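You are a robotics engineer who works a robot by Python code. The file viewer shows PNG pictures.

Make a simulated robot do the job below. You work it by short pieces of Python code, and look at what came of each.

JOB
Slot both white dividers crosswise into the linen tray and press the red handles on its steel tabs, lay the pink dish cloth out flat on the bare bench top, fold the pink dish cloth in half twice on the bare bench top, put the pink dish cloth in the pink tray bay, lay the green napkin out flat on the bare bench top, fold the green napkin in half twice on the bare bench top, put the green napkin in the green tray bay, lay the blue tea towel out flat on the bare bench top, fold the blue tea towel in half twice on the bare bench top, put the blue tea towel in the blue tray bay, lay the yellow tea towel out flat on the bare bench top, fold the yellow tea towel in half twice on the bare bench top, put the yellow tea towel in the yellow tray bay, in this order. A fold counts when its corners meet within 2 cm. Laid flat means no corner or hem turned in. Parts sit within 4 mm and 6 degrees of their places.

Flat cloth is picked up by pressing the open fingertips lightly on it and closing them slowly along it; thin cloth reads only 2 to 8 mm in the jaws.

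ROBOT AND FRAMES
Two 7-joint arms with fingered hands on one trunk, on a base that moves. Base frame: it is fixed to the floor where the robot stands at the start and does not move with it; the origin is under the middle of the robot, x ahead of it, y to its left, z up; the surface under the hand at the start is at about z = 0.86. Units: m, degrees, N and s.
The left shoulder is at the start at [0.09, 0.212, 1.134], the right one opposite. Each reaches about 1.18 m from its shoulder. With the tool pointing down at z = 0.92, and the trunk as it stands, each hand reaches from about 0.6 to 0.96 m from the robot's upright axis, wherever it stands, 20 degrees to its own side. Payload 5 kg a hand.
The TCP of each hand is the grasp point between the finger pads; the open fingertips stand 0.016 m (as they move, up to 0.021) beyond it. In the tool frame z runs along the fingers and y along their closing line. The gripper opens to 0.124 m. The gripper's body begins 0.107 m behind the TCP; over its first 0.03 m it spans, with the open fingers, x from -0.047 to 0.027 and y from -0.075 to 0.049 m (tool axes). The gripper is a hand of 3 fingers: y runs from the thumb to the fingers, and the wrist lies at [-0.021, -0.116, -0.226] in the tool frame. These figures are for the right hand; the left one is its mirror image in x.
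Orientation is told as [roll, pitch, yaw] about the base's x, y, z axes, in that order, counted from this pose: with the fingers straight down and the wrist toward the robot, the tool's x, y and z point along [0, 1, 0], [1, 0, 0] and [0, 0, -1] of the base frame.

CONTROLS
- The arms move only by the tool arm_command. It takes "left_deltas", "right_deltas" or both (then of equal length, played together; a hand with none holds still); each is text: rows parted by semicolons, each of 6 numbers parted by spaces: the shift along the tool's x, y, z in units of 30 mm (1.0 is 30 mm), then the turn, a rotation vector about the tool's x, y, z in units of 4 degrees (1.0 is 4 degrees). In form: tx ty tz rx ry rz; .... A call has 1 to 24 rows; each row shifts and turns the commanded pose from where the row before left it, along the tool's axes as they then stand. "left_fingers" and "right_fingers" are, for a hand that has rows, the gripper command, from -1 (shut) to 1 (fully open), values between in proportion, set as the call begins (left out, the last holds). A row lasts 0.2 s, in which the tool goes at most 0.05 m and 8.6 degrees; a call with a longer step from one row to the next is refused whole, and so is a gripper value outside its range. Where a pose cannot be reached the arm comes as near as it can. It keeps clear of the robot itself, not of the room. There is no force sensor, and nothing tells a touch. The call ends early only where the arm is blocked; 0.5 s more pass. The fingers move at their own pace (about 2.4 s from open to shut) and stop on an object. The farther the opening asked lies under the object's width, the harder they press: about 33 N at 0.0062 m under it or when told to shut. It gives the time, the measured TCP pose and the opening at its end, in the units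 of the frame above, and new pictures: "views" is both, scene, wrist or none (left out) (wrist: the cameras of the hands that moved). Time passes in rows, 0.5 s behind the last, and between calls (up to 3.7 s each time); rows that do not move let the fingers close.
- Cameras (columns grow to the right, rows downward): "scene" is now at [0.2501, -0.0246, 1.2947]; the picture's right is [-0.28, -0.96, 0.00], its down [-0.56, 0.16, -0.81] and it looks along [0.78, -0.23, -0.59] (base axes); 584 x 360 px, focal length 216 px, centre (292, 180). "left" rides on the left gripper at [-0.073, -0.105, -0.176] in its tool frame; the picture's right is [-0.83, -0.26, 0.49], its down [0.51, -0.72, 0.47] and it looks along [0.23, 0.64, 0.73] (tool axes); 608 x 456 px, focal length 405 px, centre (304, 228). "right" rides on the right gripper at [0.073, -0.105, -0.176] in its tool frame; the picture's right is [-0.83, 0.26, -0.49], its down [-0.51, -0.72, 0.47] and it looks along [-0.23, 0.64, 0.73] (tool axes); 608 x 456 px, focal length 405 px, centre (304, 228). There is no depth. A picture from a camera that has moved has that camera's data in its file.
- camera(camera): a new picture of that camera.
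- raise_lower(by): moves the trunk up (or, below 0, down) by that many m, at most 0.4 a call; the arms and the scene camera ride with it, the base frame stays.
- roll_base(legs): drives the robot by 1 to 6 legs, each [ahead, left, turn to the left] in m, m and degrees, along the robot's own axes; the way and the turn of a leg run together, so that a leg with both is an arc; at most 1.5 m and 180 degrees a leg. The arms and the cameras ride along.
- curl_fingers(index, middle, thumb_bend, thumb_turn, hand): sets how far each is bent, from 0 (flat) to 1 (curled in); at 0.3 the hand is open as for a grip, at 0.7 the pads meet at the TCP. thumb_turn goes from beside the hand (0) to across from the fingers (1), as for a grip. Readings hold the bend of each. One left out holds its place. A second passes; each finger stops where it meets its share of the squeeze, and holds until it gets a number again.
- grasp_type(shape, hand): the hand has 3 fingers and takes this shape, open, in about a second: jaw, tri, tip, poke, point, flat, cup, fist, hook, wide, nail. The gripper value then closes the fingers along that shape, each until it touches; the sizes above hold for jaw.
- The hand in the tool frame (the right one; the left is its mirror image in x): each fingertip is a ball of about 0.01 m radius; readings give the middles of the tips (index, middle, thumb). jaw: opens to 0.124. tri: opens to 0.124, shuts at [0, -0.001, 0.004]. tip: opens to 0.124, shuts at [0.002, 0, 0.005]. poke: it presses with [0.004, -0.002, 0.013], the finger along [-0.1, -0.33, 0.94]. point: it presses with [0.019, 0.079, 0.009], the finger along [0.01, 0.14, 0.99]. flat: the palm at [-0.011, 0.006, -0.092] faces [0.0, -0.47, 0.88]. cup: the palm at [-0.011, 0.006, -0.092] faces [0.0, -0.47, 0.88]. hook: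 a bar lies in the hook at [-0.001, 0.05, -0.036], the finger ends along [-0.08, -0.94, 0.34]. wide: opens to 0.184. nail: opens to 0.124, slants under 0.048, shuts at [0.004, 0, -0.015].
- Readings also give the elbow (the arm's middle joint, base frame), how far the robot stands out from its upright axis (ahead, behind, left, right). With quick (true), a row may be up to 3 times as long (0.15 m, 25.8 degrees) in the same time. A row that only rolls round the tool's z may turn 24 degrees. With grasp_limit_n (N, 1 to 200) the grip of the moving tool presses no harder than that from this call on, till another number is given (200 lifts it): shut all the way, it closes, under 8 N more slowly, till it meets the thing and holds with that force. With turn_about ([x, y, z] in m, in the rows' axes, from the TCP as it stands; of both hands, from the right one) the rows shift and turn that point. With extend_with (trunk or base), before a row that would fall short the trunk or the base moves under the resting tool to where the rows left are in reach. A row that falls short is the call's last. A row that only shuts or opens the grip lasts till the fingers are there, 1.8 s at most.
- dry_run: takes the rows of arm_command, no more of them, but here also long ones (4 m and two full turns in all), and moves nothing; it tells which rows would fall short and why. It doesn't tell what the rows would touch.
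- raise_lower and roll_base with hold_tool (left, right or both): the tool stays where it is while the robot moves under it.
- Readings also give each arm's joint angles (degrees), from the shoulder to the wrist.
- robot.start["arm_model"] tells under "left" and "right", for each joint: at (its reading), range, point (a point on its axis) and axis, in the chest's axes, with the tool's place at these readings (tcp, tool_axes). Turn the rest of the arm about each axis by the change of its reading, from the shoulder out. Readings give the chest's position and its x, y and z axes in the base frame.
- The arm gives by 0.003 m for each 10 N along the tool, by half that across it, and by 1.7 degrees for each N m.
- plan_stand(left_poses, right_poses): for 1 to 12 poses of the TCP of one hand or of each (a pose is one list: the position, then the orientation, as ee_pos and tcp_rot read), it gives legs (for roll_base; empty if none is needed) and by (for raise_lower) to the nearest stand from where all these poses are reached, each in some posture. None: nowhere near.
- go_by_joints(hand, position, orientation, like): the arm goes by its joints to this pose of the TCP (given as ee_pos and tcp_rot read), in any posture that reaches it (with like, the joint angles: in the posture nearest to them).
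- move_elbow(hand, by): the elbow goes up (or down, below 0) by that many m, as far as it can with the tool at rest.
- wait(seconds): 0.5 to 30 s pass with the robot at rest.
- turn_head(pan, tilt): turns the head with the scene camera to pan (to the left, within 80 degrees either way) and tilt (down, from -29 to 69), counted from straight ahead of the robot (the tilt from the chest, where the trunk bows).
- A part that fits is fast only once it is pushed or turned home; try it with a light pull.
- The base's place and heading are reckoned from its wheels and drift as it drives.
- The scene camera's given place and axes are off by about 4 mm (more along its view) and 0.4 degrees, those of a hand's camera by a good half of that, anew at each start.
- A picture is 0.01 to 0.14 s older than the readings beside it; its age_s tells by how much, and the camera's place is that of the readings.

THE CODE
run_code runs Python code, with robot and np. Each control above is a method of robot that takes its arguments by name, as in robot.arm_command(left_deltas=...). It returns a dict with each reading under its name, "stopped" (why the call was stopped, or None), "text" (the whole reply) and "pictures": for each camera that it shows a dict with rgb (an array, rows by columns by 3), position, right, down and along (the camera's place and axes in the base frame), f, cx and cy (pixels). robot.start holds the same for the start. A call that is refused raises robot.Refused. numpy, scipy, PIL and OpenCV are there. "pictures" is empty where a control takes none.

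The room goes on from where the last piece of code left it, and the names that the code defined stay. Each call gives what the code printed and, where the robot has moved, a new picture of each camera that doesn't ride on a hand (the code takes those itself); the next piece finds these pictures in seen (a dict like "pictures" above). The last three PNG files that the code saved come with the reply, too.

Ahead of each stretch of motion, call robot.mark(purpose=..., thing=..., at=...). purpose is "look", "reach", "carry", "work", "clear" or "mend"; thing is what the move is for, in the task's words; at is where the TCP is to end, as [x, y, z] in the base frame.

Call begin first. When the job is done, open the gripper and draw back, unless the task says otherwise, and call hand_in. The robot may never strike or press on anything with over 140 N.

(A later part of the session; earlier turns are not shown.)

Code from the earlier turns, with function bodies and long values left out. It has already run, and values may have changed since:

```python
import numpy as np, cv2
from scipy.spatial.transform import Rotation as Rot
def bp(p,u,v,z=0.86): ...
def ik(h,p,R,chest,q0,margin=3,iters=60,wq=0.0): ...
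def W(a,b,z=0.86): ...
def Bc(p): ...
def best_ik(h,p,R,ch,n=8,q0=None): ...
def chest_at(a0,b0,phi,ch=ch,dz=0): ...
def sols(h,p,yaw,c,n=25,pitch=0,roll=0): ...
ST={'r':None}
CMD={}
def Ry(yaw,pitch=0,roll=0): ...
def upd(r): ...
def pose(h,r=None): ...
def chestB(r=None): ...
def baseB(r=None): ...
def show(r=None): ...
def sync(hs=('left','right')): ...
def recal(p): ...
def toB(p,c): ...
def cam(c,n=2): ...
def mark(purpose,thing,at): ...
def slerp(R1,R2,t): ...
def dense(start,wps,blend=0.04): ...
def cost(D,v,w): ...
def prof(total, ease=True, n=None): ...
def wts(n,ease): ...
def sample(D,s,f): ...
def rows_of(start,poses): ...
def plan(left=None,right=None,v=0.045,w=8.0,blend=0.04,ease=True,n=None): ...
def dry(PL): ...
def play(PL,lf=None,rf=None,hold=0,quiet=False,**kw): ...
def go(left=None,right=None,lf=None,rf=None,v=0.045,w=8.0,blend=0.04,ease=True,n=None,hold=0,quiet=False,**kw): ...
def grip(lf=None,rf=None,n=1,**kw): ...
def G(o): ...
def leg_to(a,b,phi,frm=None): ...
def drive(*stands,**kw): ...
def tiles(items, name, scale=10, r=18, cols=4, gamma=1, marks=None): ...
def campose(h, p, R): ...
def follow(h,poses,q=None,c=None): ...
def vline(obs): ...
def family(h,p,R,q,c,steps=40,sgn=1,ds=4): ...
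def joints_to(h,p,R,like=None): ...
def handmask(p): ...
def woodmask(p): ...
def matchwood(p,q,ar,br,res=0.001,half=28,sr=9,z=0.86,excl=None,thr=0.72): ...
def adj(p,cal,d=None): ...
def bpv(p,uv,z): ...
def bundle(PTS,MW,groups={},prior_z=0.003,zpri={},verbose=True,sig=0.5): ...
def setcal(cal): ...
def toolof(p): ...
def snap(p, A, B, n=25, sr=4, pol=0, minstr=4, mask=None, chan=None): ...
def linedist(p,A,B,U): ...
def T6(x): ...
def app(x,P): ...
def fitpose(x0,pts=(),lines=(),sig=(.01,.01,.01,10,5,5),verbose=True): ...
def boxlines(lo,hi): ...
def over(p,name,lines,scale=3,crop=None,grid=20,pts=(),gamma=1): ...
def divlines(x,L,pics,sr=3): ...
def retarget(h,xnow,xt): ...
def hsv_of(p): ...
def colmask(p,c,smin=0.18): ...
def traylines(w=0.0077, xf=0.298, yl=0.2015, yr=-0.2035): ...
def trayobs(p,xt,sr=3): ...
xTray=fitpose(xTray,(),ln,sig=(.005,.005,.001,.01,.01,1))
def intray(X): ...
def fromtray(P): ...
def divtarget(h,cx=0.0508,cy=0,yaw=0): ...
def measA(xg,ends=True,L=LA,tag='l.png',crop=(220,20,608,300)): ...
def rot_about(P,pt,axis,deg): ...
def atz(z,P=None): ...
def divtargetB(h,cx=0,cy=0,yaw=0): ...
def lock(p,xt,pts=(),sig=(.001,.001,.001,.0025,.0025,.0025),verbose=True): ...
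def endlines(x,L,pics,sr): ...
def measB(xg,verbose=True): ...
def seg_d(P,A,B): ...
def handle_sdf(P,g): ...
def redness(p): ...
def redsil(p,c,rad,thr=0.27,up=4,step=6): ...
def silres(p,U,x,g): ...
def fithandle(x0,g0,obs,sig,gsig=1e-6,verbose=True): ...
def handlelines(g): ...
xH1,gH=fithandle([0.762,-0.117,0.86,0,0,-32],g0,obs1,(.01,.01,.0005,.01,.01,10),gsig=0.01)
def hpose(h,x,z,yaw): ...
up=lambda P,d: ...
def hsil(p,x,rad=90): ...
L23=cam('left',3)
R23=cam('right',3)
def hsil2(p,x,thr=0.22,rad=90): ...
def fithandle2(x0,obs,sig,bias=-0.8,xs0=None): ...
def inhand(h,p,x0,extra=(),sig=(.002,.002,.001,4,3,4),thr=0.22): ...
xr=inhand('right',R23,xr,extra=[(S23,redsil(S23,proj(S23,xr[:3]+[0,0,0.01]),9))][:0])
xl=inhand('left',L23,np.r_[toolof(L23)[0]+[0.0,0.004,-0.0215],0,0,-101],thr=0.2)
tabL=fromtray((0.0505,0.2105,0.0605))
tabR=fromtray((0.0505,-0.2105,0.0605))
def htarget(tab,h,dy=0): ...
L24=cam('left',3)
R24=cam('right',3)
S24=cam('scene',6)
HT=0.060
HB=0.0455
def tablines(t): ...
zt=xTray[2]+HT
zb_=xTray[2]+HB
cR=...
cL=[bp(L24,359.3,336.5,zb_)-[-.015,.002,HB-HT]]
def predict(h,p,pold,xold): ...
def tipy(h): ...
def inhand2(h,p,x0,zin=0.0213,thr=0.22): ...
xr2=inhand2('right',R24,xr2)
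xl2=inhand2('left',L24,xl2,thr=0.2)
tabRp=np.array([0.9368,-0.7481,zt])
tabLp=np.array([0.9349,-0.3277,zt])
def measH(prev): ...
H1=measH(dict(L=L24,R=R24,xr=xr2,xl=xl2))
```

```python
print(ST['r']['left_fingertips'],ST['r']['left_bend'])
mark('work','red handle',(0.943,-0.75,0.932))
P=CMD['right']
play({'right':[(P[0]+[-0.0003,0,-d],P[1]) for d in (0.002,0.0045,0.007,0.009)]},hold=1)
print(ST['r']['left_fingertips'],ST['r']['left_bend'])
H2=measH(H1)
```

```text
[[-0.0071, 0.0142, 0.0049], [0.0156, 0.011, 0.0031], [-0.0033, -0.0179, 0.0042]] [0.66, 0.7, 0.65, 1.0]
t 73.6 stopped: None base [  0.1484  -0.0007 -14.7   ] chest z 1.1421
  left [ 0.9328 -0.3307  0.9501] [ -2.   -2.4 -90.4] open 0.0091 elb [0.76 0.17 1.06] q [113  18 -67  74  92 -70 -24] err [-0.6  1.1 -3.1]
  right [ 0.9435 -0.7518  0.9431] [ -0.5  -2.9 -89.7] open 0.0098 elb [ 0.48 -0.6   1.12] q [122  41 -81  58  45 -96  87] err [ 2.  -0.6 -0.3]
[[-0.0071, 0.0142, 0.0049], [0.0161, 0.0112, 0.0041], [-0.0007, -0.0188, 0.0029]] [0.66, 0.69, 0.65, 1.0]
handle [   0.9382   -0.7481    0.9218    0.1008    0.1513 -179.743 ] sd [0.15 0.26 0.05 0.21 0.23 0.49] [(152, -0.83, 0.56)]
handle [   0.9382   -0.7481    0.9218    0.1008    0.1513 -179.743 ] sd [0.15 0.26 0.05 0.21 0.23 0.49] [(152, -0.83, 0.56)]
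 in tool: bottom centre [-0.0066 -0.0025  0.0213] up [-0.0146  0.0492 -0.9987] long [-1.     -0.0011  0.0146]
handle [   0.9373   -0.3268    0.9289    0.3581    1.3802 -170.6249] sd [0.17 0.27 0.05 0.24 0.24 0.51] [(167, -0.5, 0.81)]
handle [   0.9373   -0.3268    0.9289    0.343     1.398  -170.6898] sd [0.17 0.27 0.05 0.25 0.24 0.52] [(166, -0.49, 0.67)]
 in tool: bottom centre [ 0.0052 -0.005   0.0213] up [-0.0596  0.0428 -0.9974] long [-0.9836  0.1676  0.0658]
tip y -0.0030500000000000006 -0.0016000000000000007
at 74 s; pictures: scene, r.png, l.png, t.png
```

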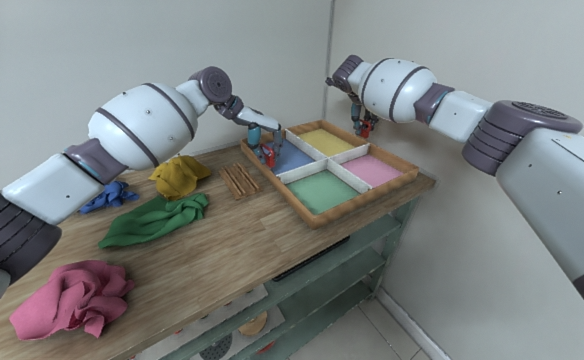

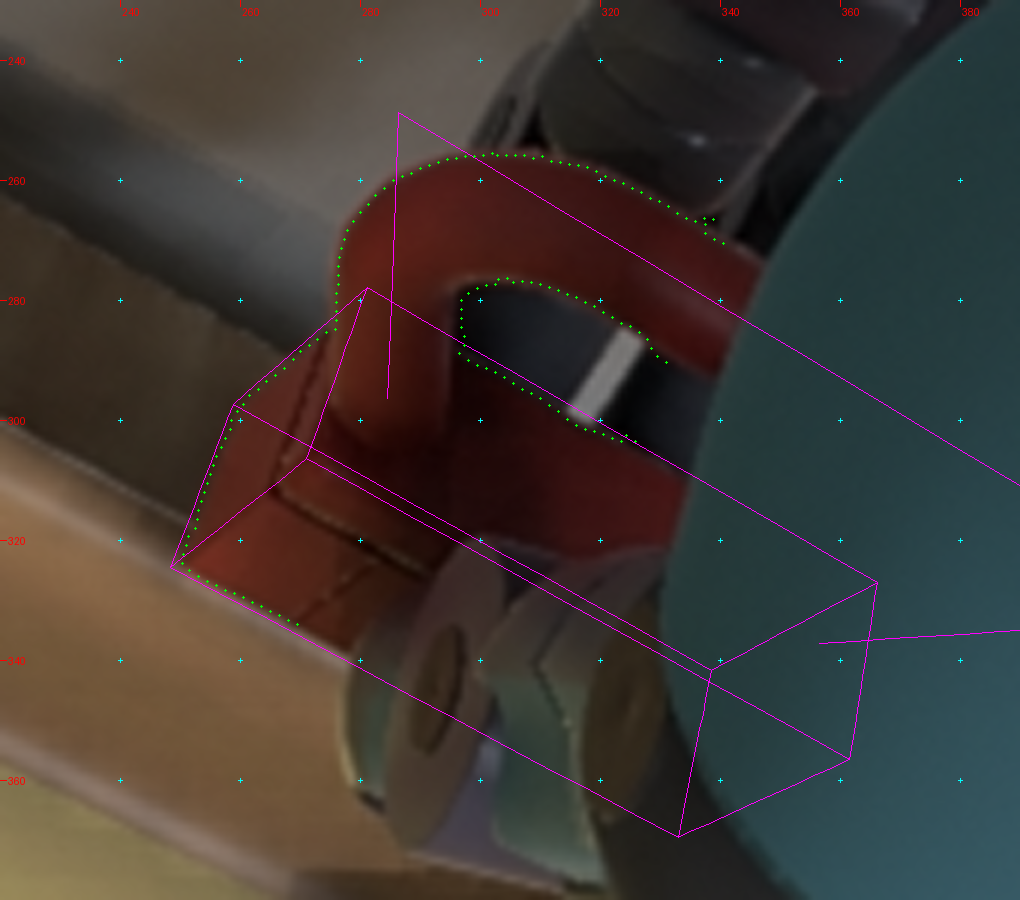

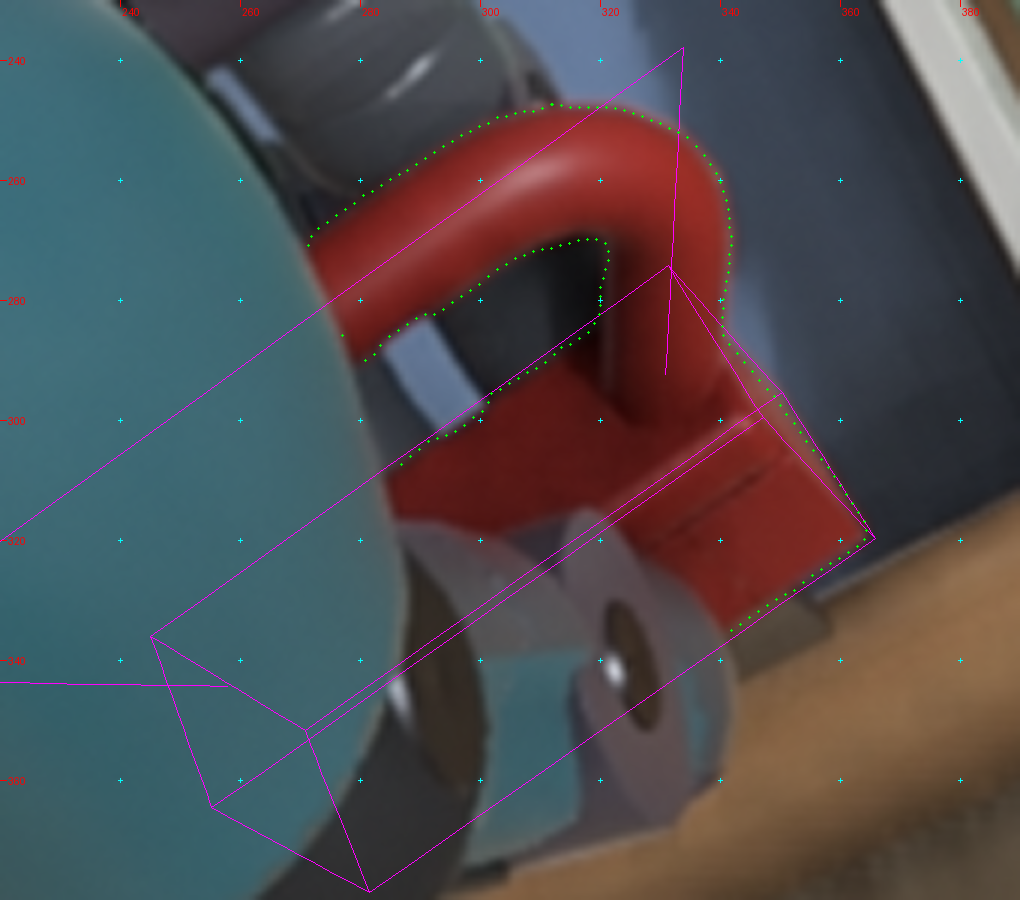

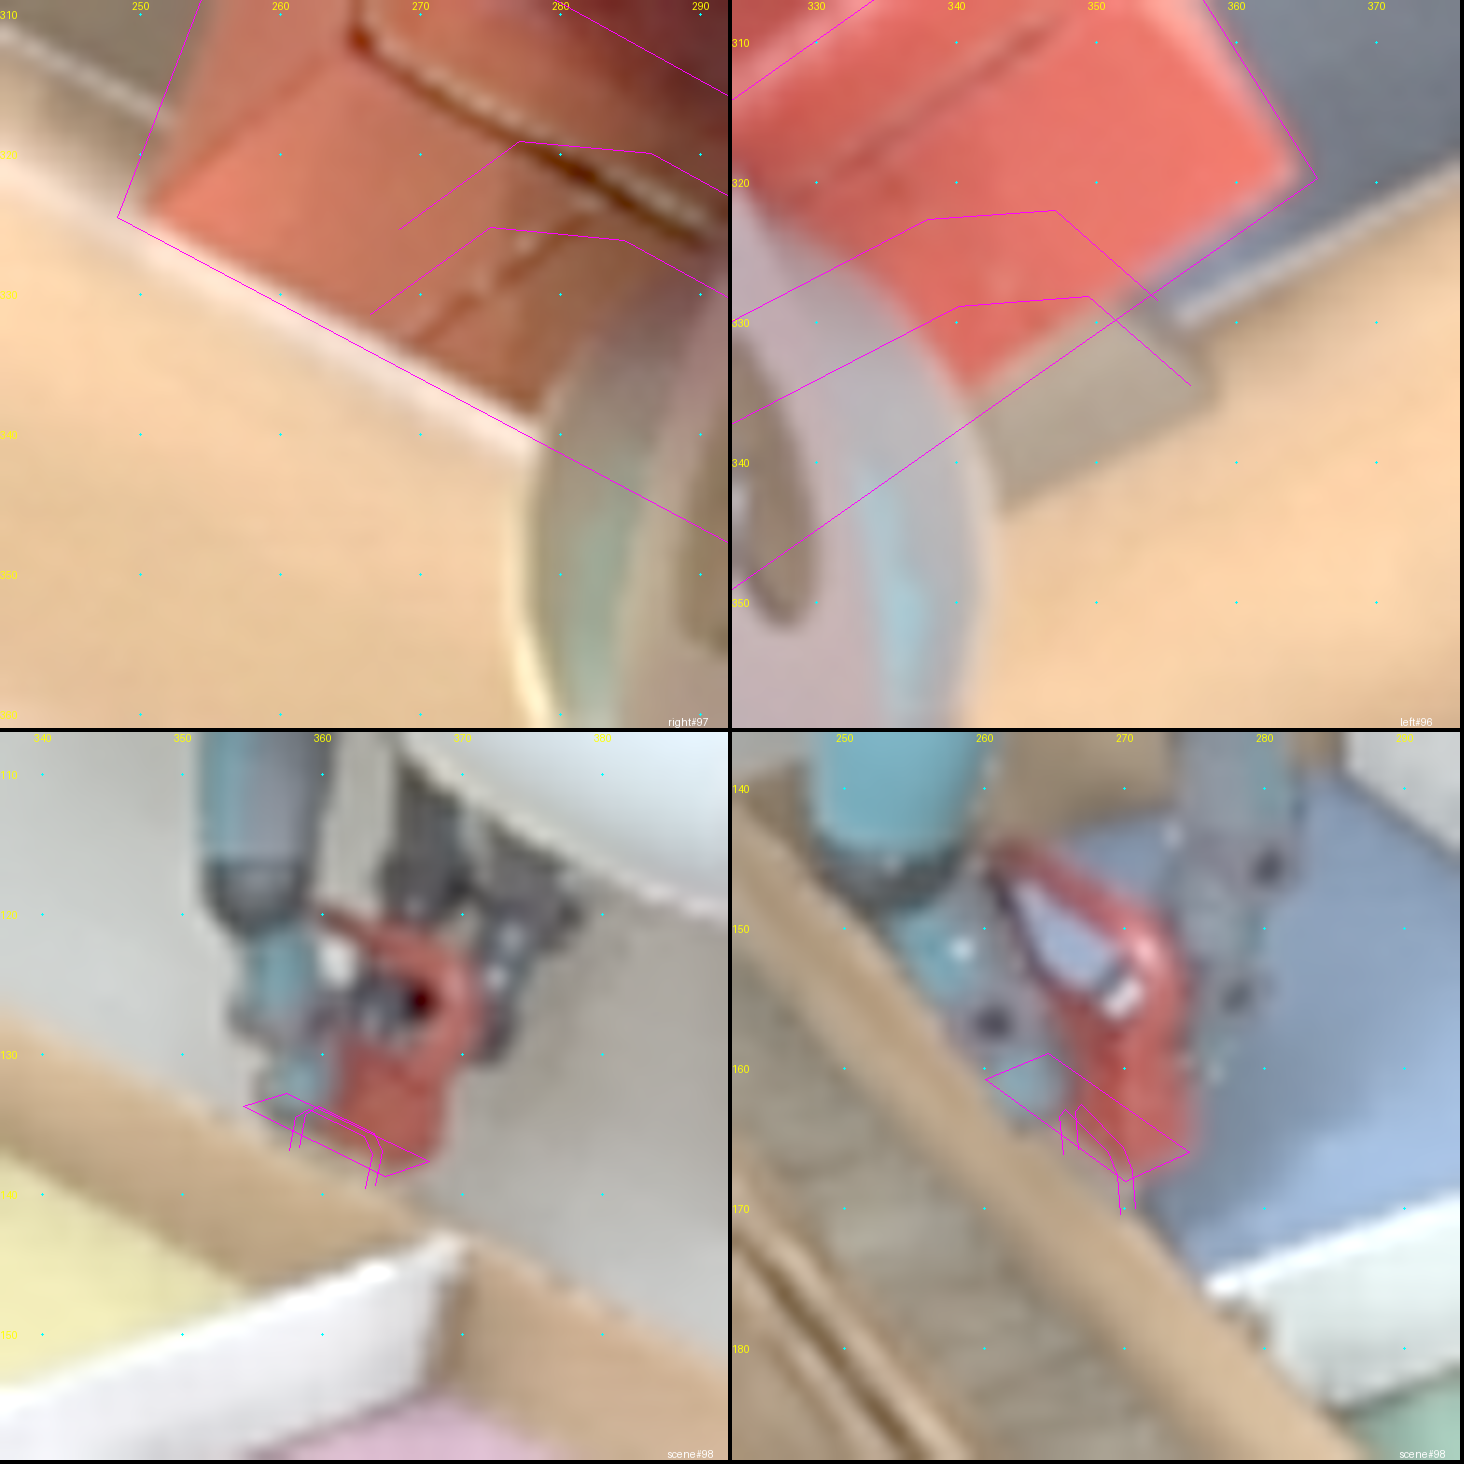

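```python
P=CMD['right']
play({'right':[(P[0]+[-0.0005,0,-d],P[1]) for d in (0.003,0.006,0.009,0.012,0.015,0.018)]},hold=1)
print(ST['r']['left_fingertips'],ST['r']['left_bend'])
H3=measH(H2)
```

```text
t 75.1 stopped: None base [  0.1485  -0.0008 -14.7   ] chest z 1.1427
  left [ 0.9315 -0.3302  0.9525] [ -1.9  -2.6 -90.5] open 0.0094 elb [0.76 0.17 1.06] q [113  18 -67  74  92 -70 -23] err [-1.9  1.7 -0.7]
  right [ 0.9428 -0.7509  0.9316] [ -0.4  -2.9 -89.9] open 0.0097 elb [ 0.48 -0.6   1.12] q [121  41 -81  58  44 -95  88] err [1.7 0.3 6.2]
[[-0.0082, 0.0132, 0.0057], [0.0156, 0.0144, 0.0055], [0.0007, -0.018, 0.0036]] [0.67, 0.68, 0.65, 1.0]
handle [   0.9363   -0.7486    0.9106   -0.393     0.5626 -180.3551] sd [0.17 0.27 0.05 0.21 0.23 0.54] [(159, -0.88, 0.67)]
handle [   0.9363   -0.7486    0.9106   -0.393     0.5626 -180.3551] sd [0.17 0.27 0.05 0.21 0.23 0.54] [(159, -0.88, 0.67)]
 in tool: bottom centre [-0.0064 -0.0026  0.0213] up [-0.0166  0.0607 -0.9981] long [-0.9998 -0.0088  0.016 ]
handle [   0.9346   -0.3273    0.931    -0.3244   -0.4597 -176.9791] sd [0.13 0.11 0.05 0.19 0.19 0.42] [(165, -0.47, 0.47)]
handle [   0.9346   -0.3273    0.931    -0.3244   -0.4597 -176.9791] sd [0.13 0.11 0.05 0.19 0.19 0.42] [(165, -0.47, 0.47)]
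 in tool: bottom centre [ 0.005  -0.0044  0.0213] up [-0.0243  0.0481 -0.9985] long [-0.998  0.059  0.027]
tip y -0.0020999999999999994 -0.0016000000000000007
at 75 s; pictures: scene, r.png, l.png, t.png
```

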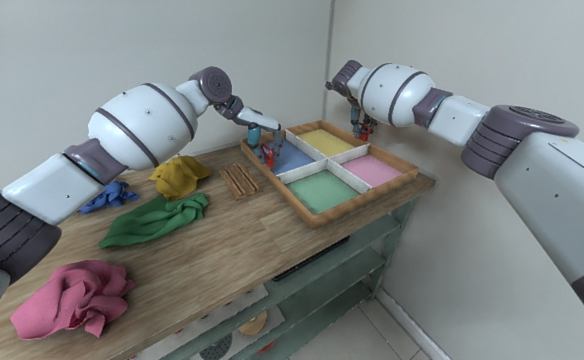

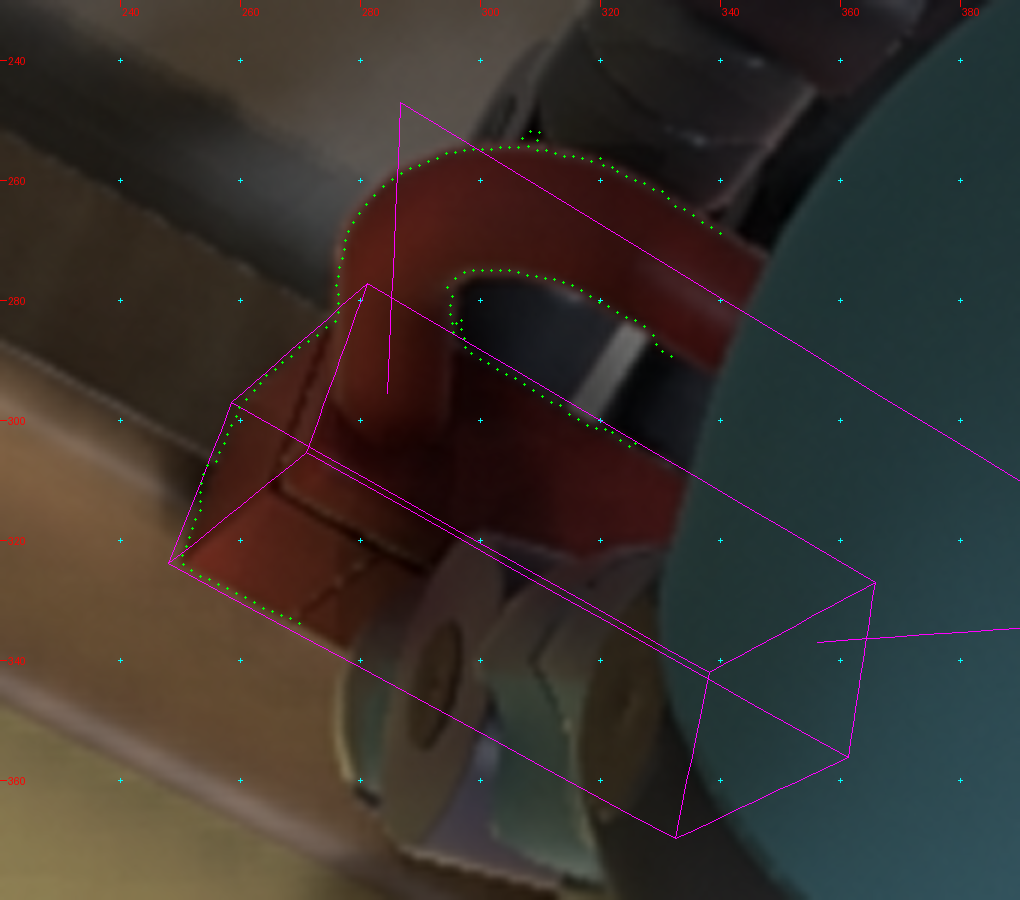

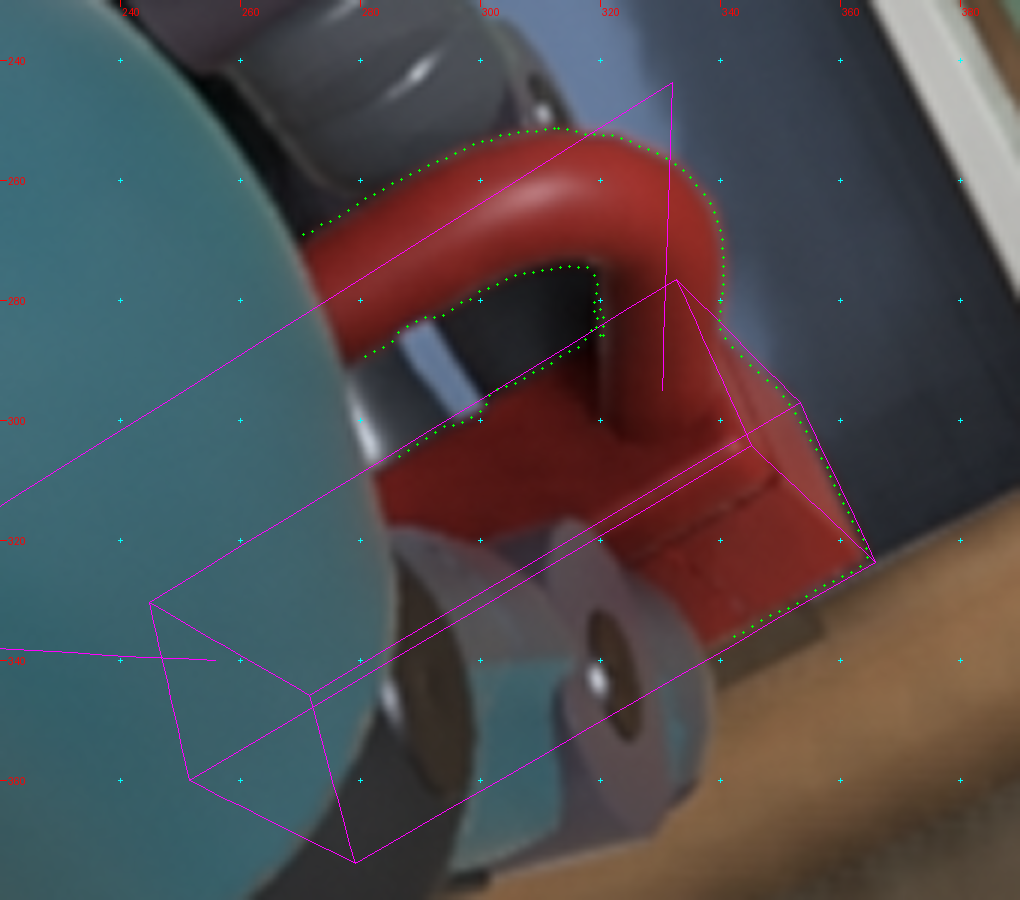

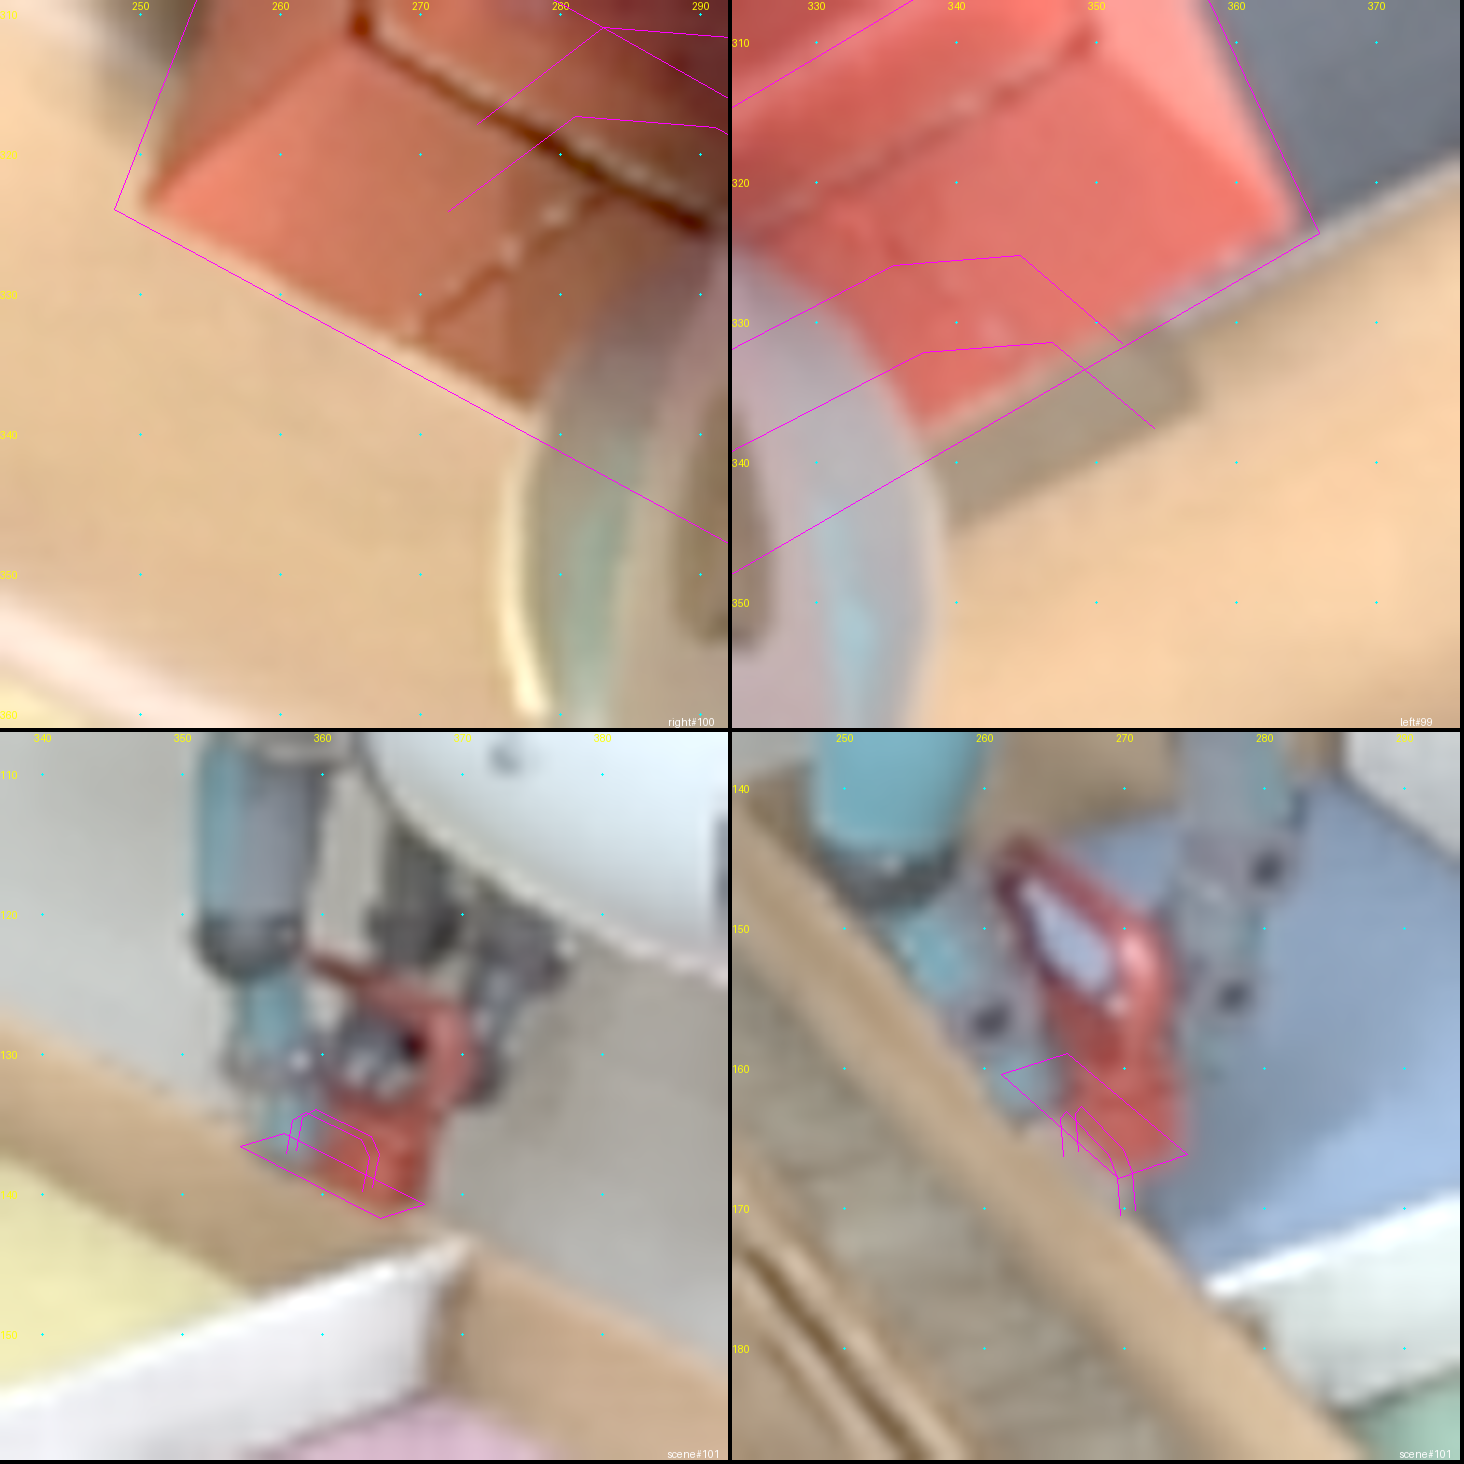

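```python
play({'right':[atz(0.931),atz(0.934),atz(0.9365)]},hold=1)
Rp=cam('right',3); print(toolof(Rp)[0],toolof(H3['R'])[0])
mark('carry','red handle',(0.933,-0.331,0.95))
grip(lf=-1,n=2,grasp_limit_n=14)
print(ST['r']['left_fingertips'],ST['r']['left_bend'])
H4=measH(H3)
```

```text
t 76.1 stopped: None base [  0.1484  -0.0007 -14.7   ] chest z 1.144
  left [ 0.9335 -0.3306  0.95  ] [ -2.   -2.5 -90.5] open 0.0094 elb [0.76 0.17 1.06] q [113  18 -67  74  92 -70 -23] err [ 0.1  1.3 -3.2]
  right [ 0.9424 -0.7508  0.9326] [ -0.7  -2.6 -89.7] open 0.0093 elb [ 0.48 -0.6   1.12] q [121  41 -81  58  44 -96  88] err [ 1.4  0.5 -3.9]
[ 0.9439 -0.7489  0.9309] [ 0.9428 -0.75    0.932 ]
t 77.6 stopped: None base [  0.1485  -0.0008 -14.7   ] chest z 1.1441
  left [ 0.9325 -0.3316  0.9508] [ -2.   -2.5 -90.5] open 0.011 elb [0.76 0.17 1.06] q [113  18 -67  74  92 -70 -23] err [-0.9  0.2 -2.4]
  right [ 0.9424 -0.7508  0.9326] [ -0.7  -2.6 -89.7] open 0.0093 elb [ 0.48 -0.6   1.12] q [121  41 -81  58  44 -96  88] err [ 1.4  0.5 -3.9]
[[-0.0095, 0.0146, 0.0058], [0.0159, 0.014, 0.0046], [0.0011, -0.0185, 0.004]] [0.68, 0.67, 0.65, 1.0]
handle [   0.9376   -0.7471    0.9096   -0.0933    0.5079 -180.0683] sd [0.19 0.27 0.05 0.23 0.23 0.54] [(162, -0.91, 0.55)]
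handle [   0.9376   -0.7471    0.9096   -0.0933    0.5079 -180.0683] sd [0.19 0.27 0.05 0.23 0.23 0.54] [(162, -0.91, 0.55)]
 in tool: bottom centre [-0.0061 -0.0029  0.0213] up [-0.0214  0.0504 -0.9985] long [-0.9998 -0.0051  0.0212]
handle [   0.9385   -0.3282    0.9297    1.0507   -0.9881 -179.7824] sd [0.14 0.23 0.05 0.21 0.2  0.48] [(154, -0.51, 0.47)]
handle [   0.9385   -0.3282    0.9297    1.0507   -0.9881 -179.7824] sd [0.14 0.23 0.05 0.21 0.2  0.48] [(154, -0.51, 0.47)]
 in tool: bottom centre [ 0.0049 -0.0047  0.0213] up [-0.017   0.0252 -0.9995] long [-0.9998  0.0118  0.0172]
tip y -0.0020999999999999994 -0.0016000000000000007
at 78 s; pictures: scene, r.png, l.png, t.png
```

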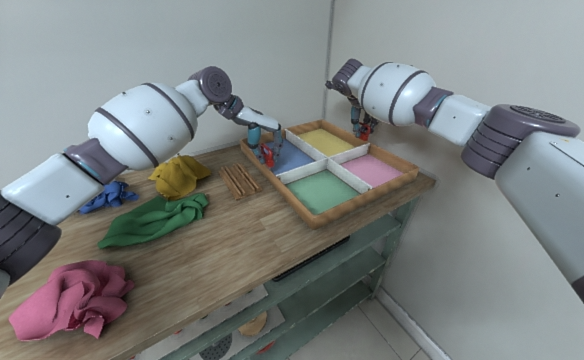

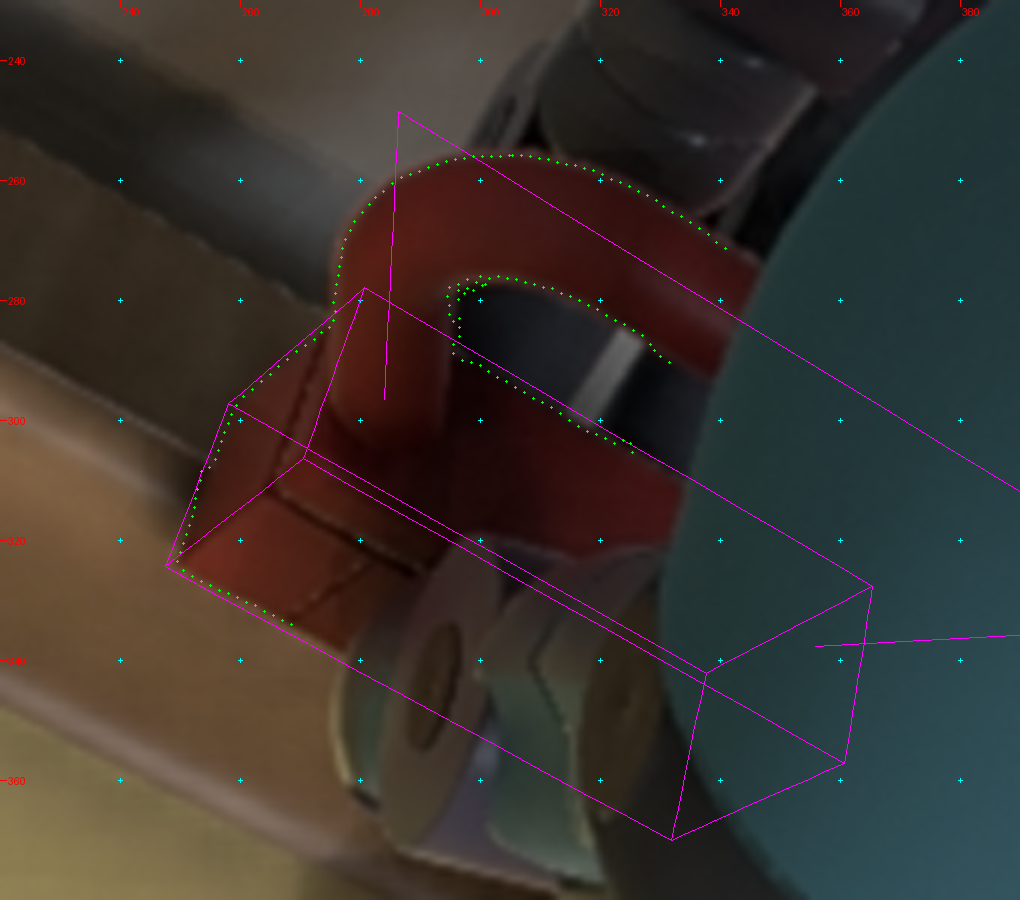

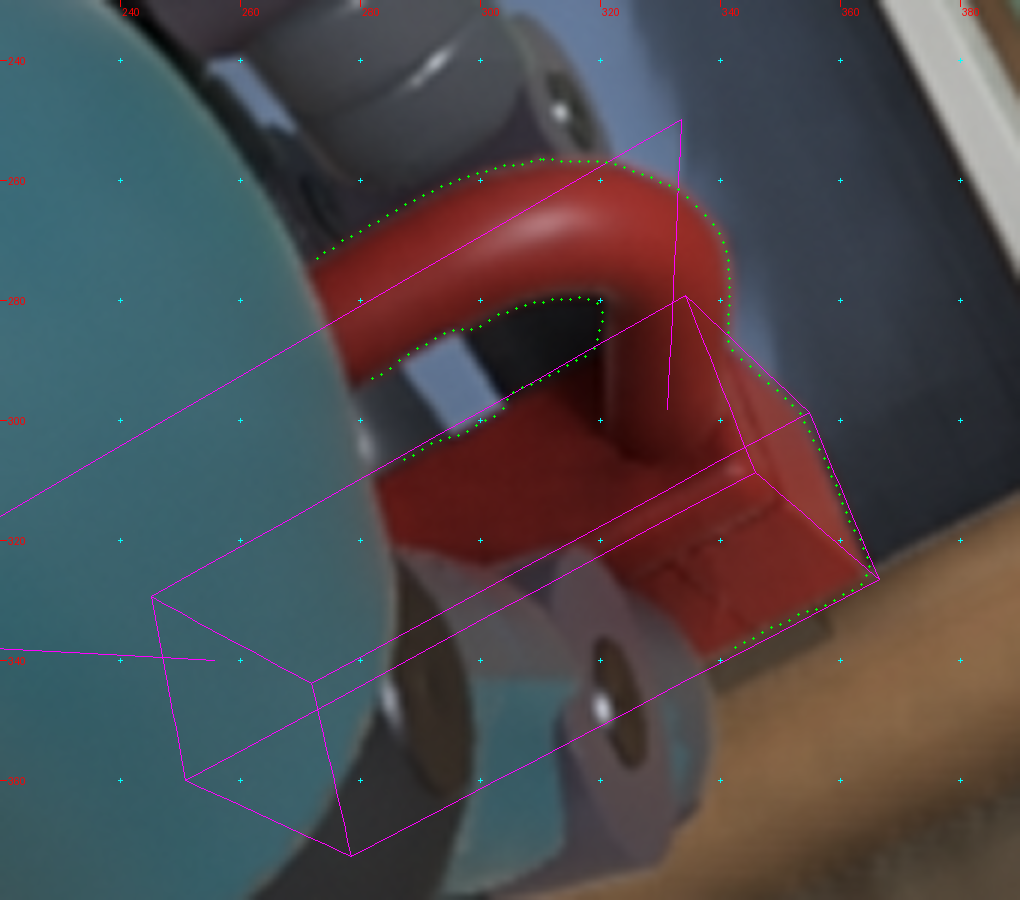

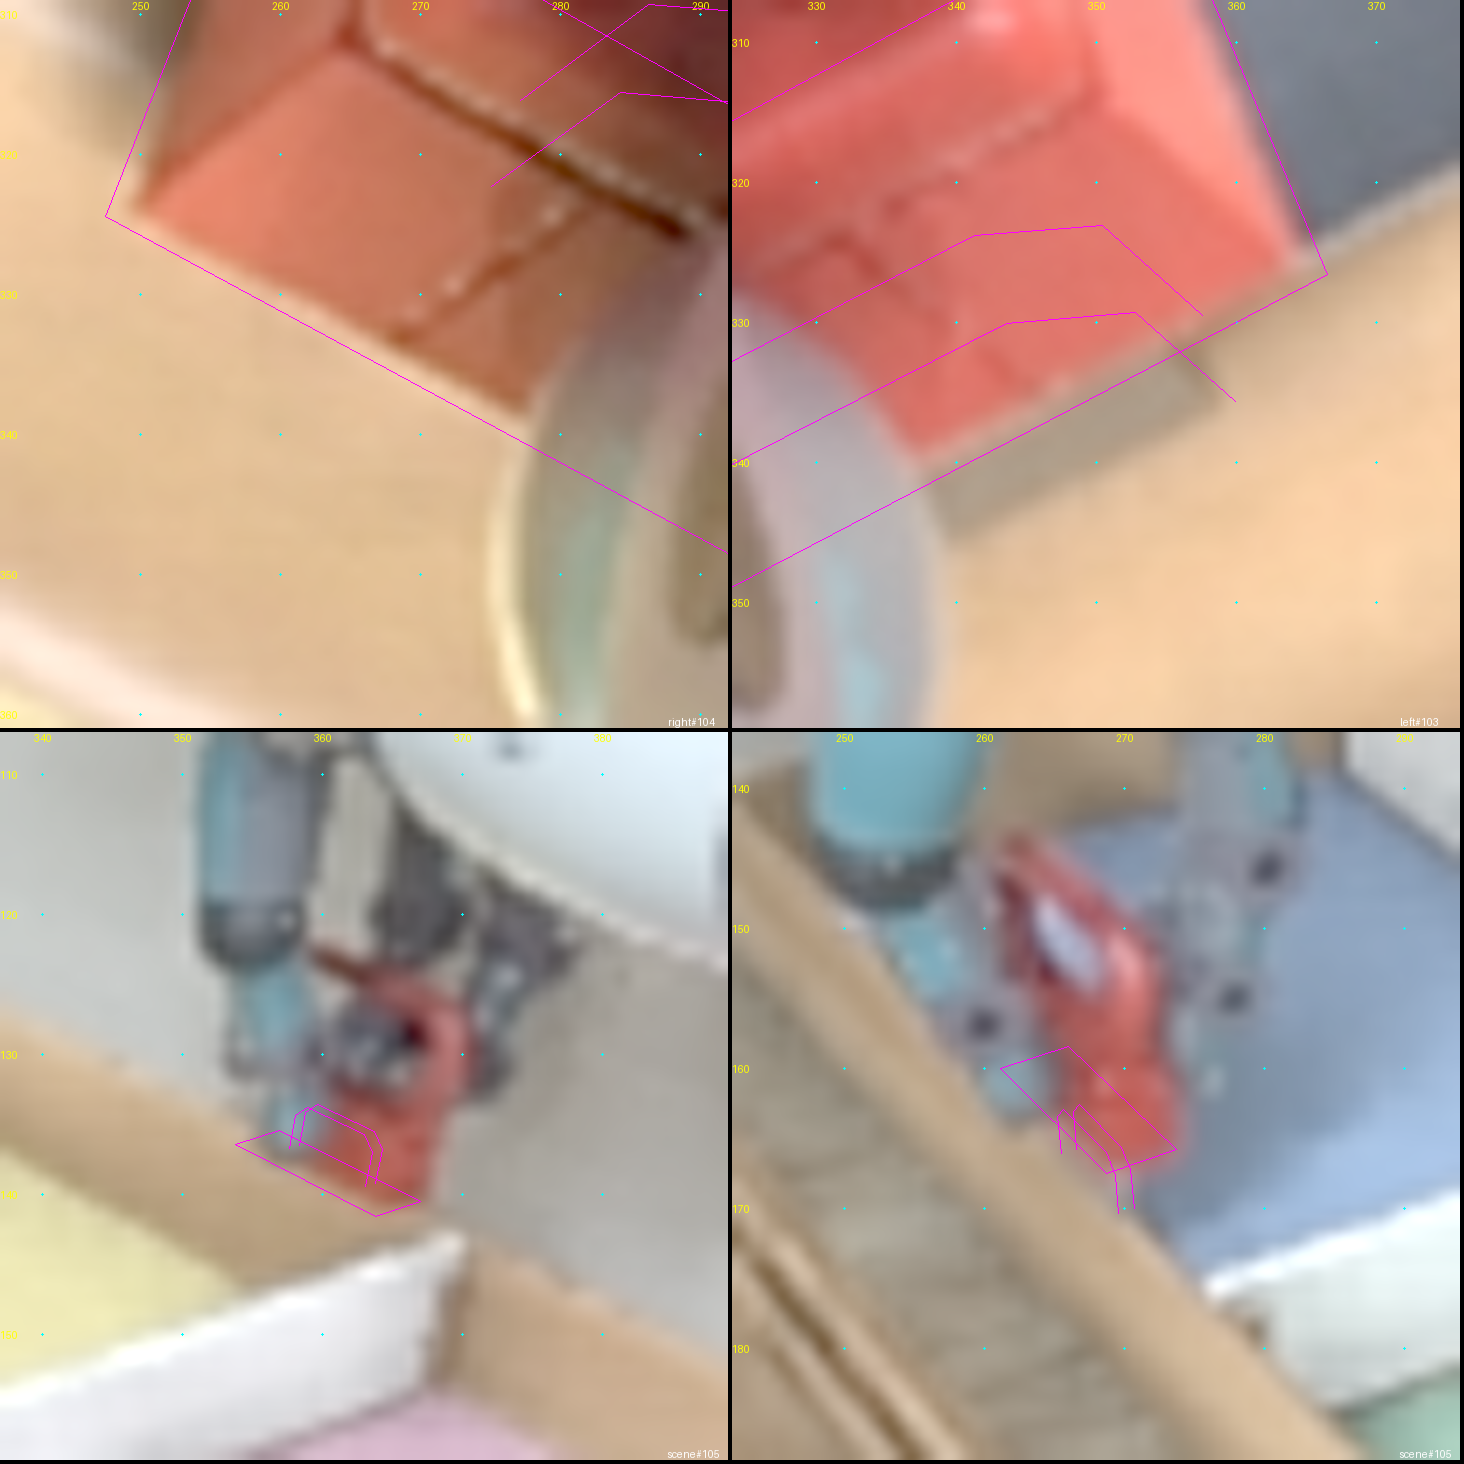

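```python
mark('work','red handles',(0.930,-0.331,0.932))
xl_=H4['xl']; tp=np.array([0.9354,-0.3276,zt])
a0=retarget('left',xl_,htarget(tp,0.0033)); Pr=atz(0.939)
play({'left':[a0,a0]+[up(a0,-d) for d in (0.002,0.0045,0.007,0.008)],'right':[Pr]*6},hold=1)
H5=measH(H4)
print(np.abs(H5['R']['rgb']-H4['R']['rgb'])[260:380,20:230].mean())
tiles([(H3['R'],235,320),(H4['R'],235,320),(H5['R'],235,320),(H5['L'],350,333)],'t.png',scale=10,r=36,cols=2,gamma=0.6)
```

```text
t 79.2 stopped: None base [  0.1485  -0.0008 -14.7   ] chest z 1.1457
  left [ 0.9314 -0.3312  0.9423] [ -0.9  -1.3 -90.5] open 0.011 elb [0.76 0.18 1.06] q [113  18 -68  75  90 -70 -23] err [ 1.4  0.4 -2.6]
  right [ 0.9432 -0.7523  0.9349] [ -0.6  -2.6 -89.7] open 0.0093 elb [ 0.48 -0.6   1.12] q [121  41 -80  58  44 -95  88] err [ 2.1 -1.1 -4.1]
handle [   0.9385   -0.7488    0.9137    0.1638    0.5848 -179.8459] sd [0.17 0.22 0.05 0.2  0.24 0.36] [(155, -0.89, 0.58)]
handle [   0.9385   -0.7488    0.9137    0.1638    0.5848 -179.8459] sd [0.17 0.22 0.05 0.2  0.24 0.36] [(155, -0.89, 0.58)]
 in tool: bottom centre [-0.0059 -0.0029  0.0213] up [-0.0227  0.0442 -0.9988] long [-0.9997 -0.0022  0.0226]
handle [   0.9338   -0.3291    0.9231   -0.2252   -0.667  -179.8941] sd [0.15 0.22 0.05 0.21 0.23 0.46] [(155, -0.63, 0.56)]
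handle [   0.9338   -0.3291    0.9231   -0.2251   -0.6673 -179.8943] sd [0.15 0.22 0.05 0.21 0.23 0.46] [(155, -0.63, 0.56)]
 in tool: bottom centre [ 0.0042 -0.0047  0.0213] up [-0.0051  0.0291 -0.9995] long [-0.9999  0.0088  0.0053]
tip y -0.002149999999999999 -0.0016000000000000007
0.7922972
at 79 s; pictures: scene, r.png, l.png, t.png
```

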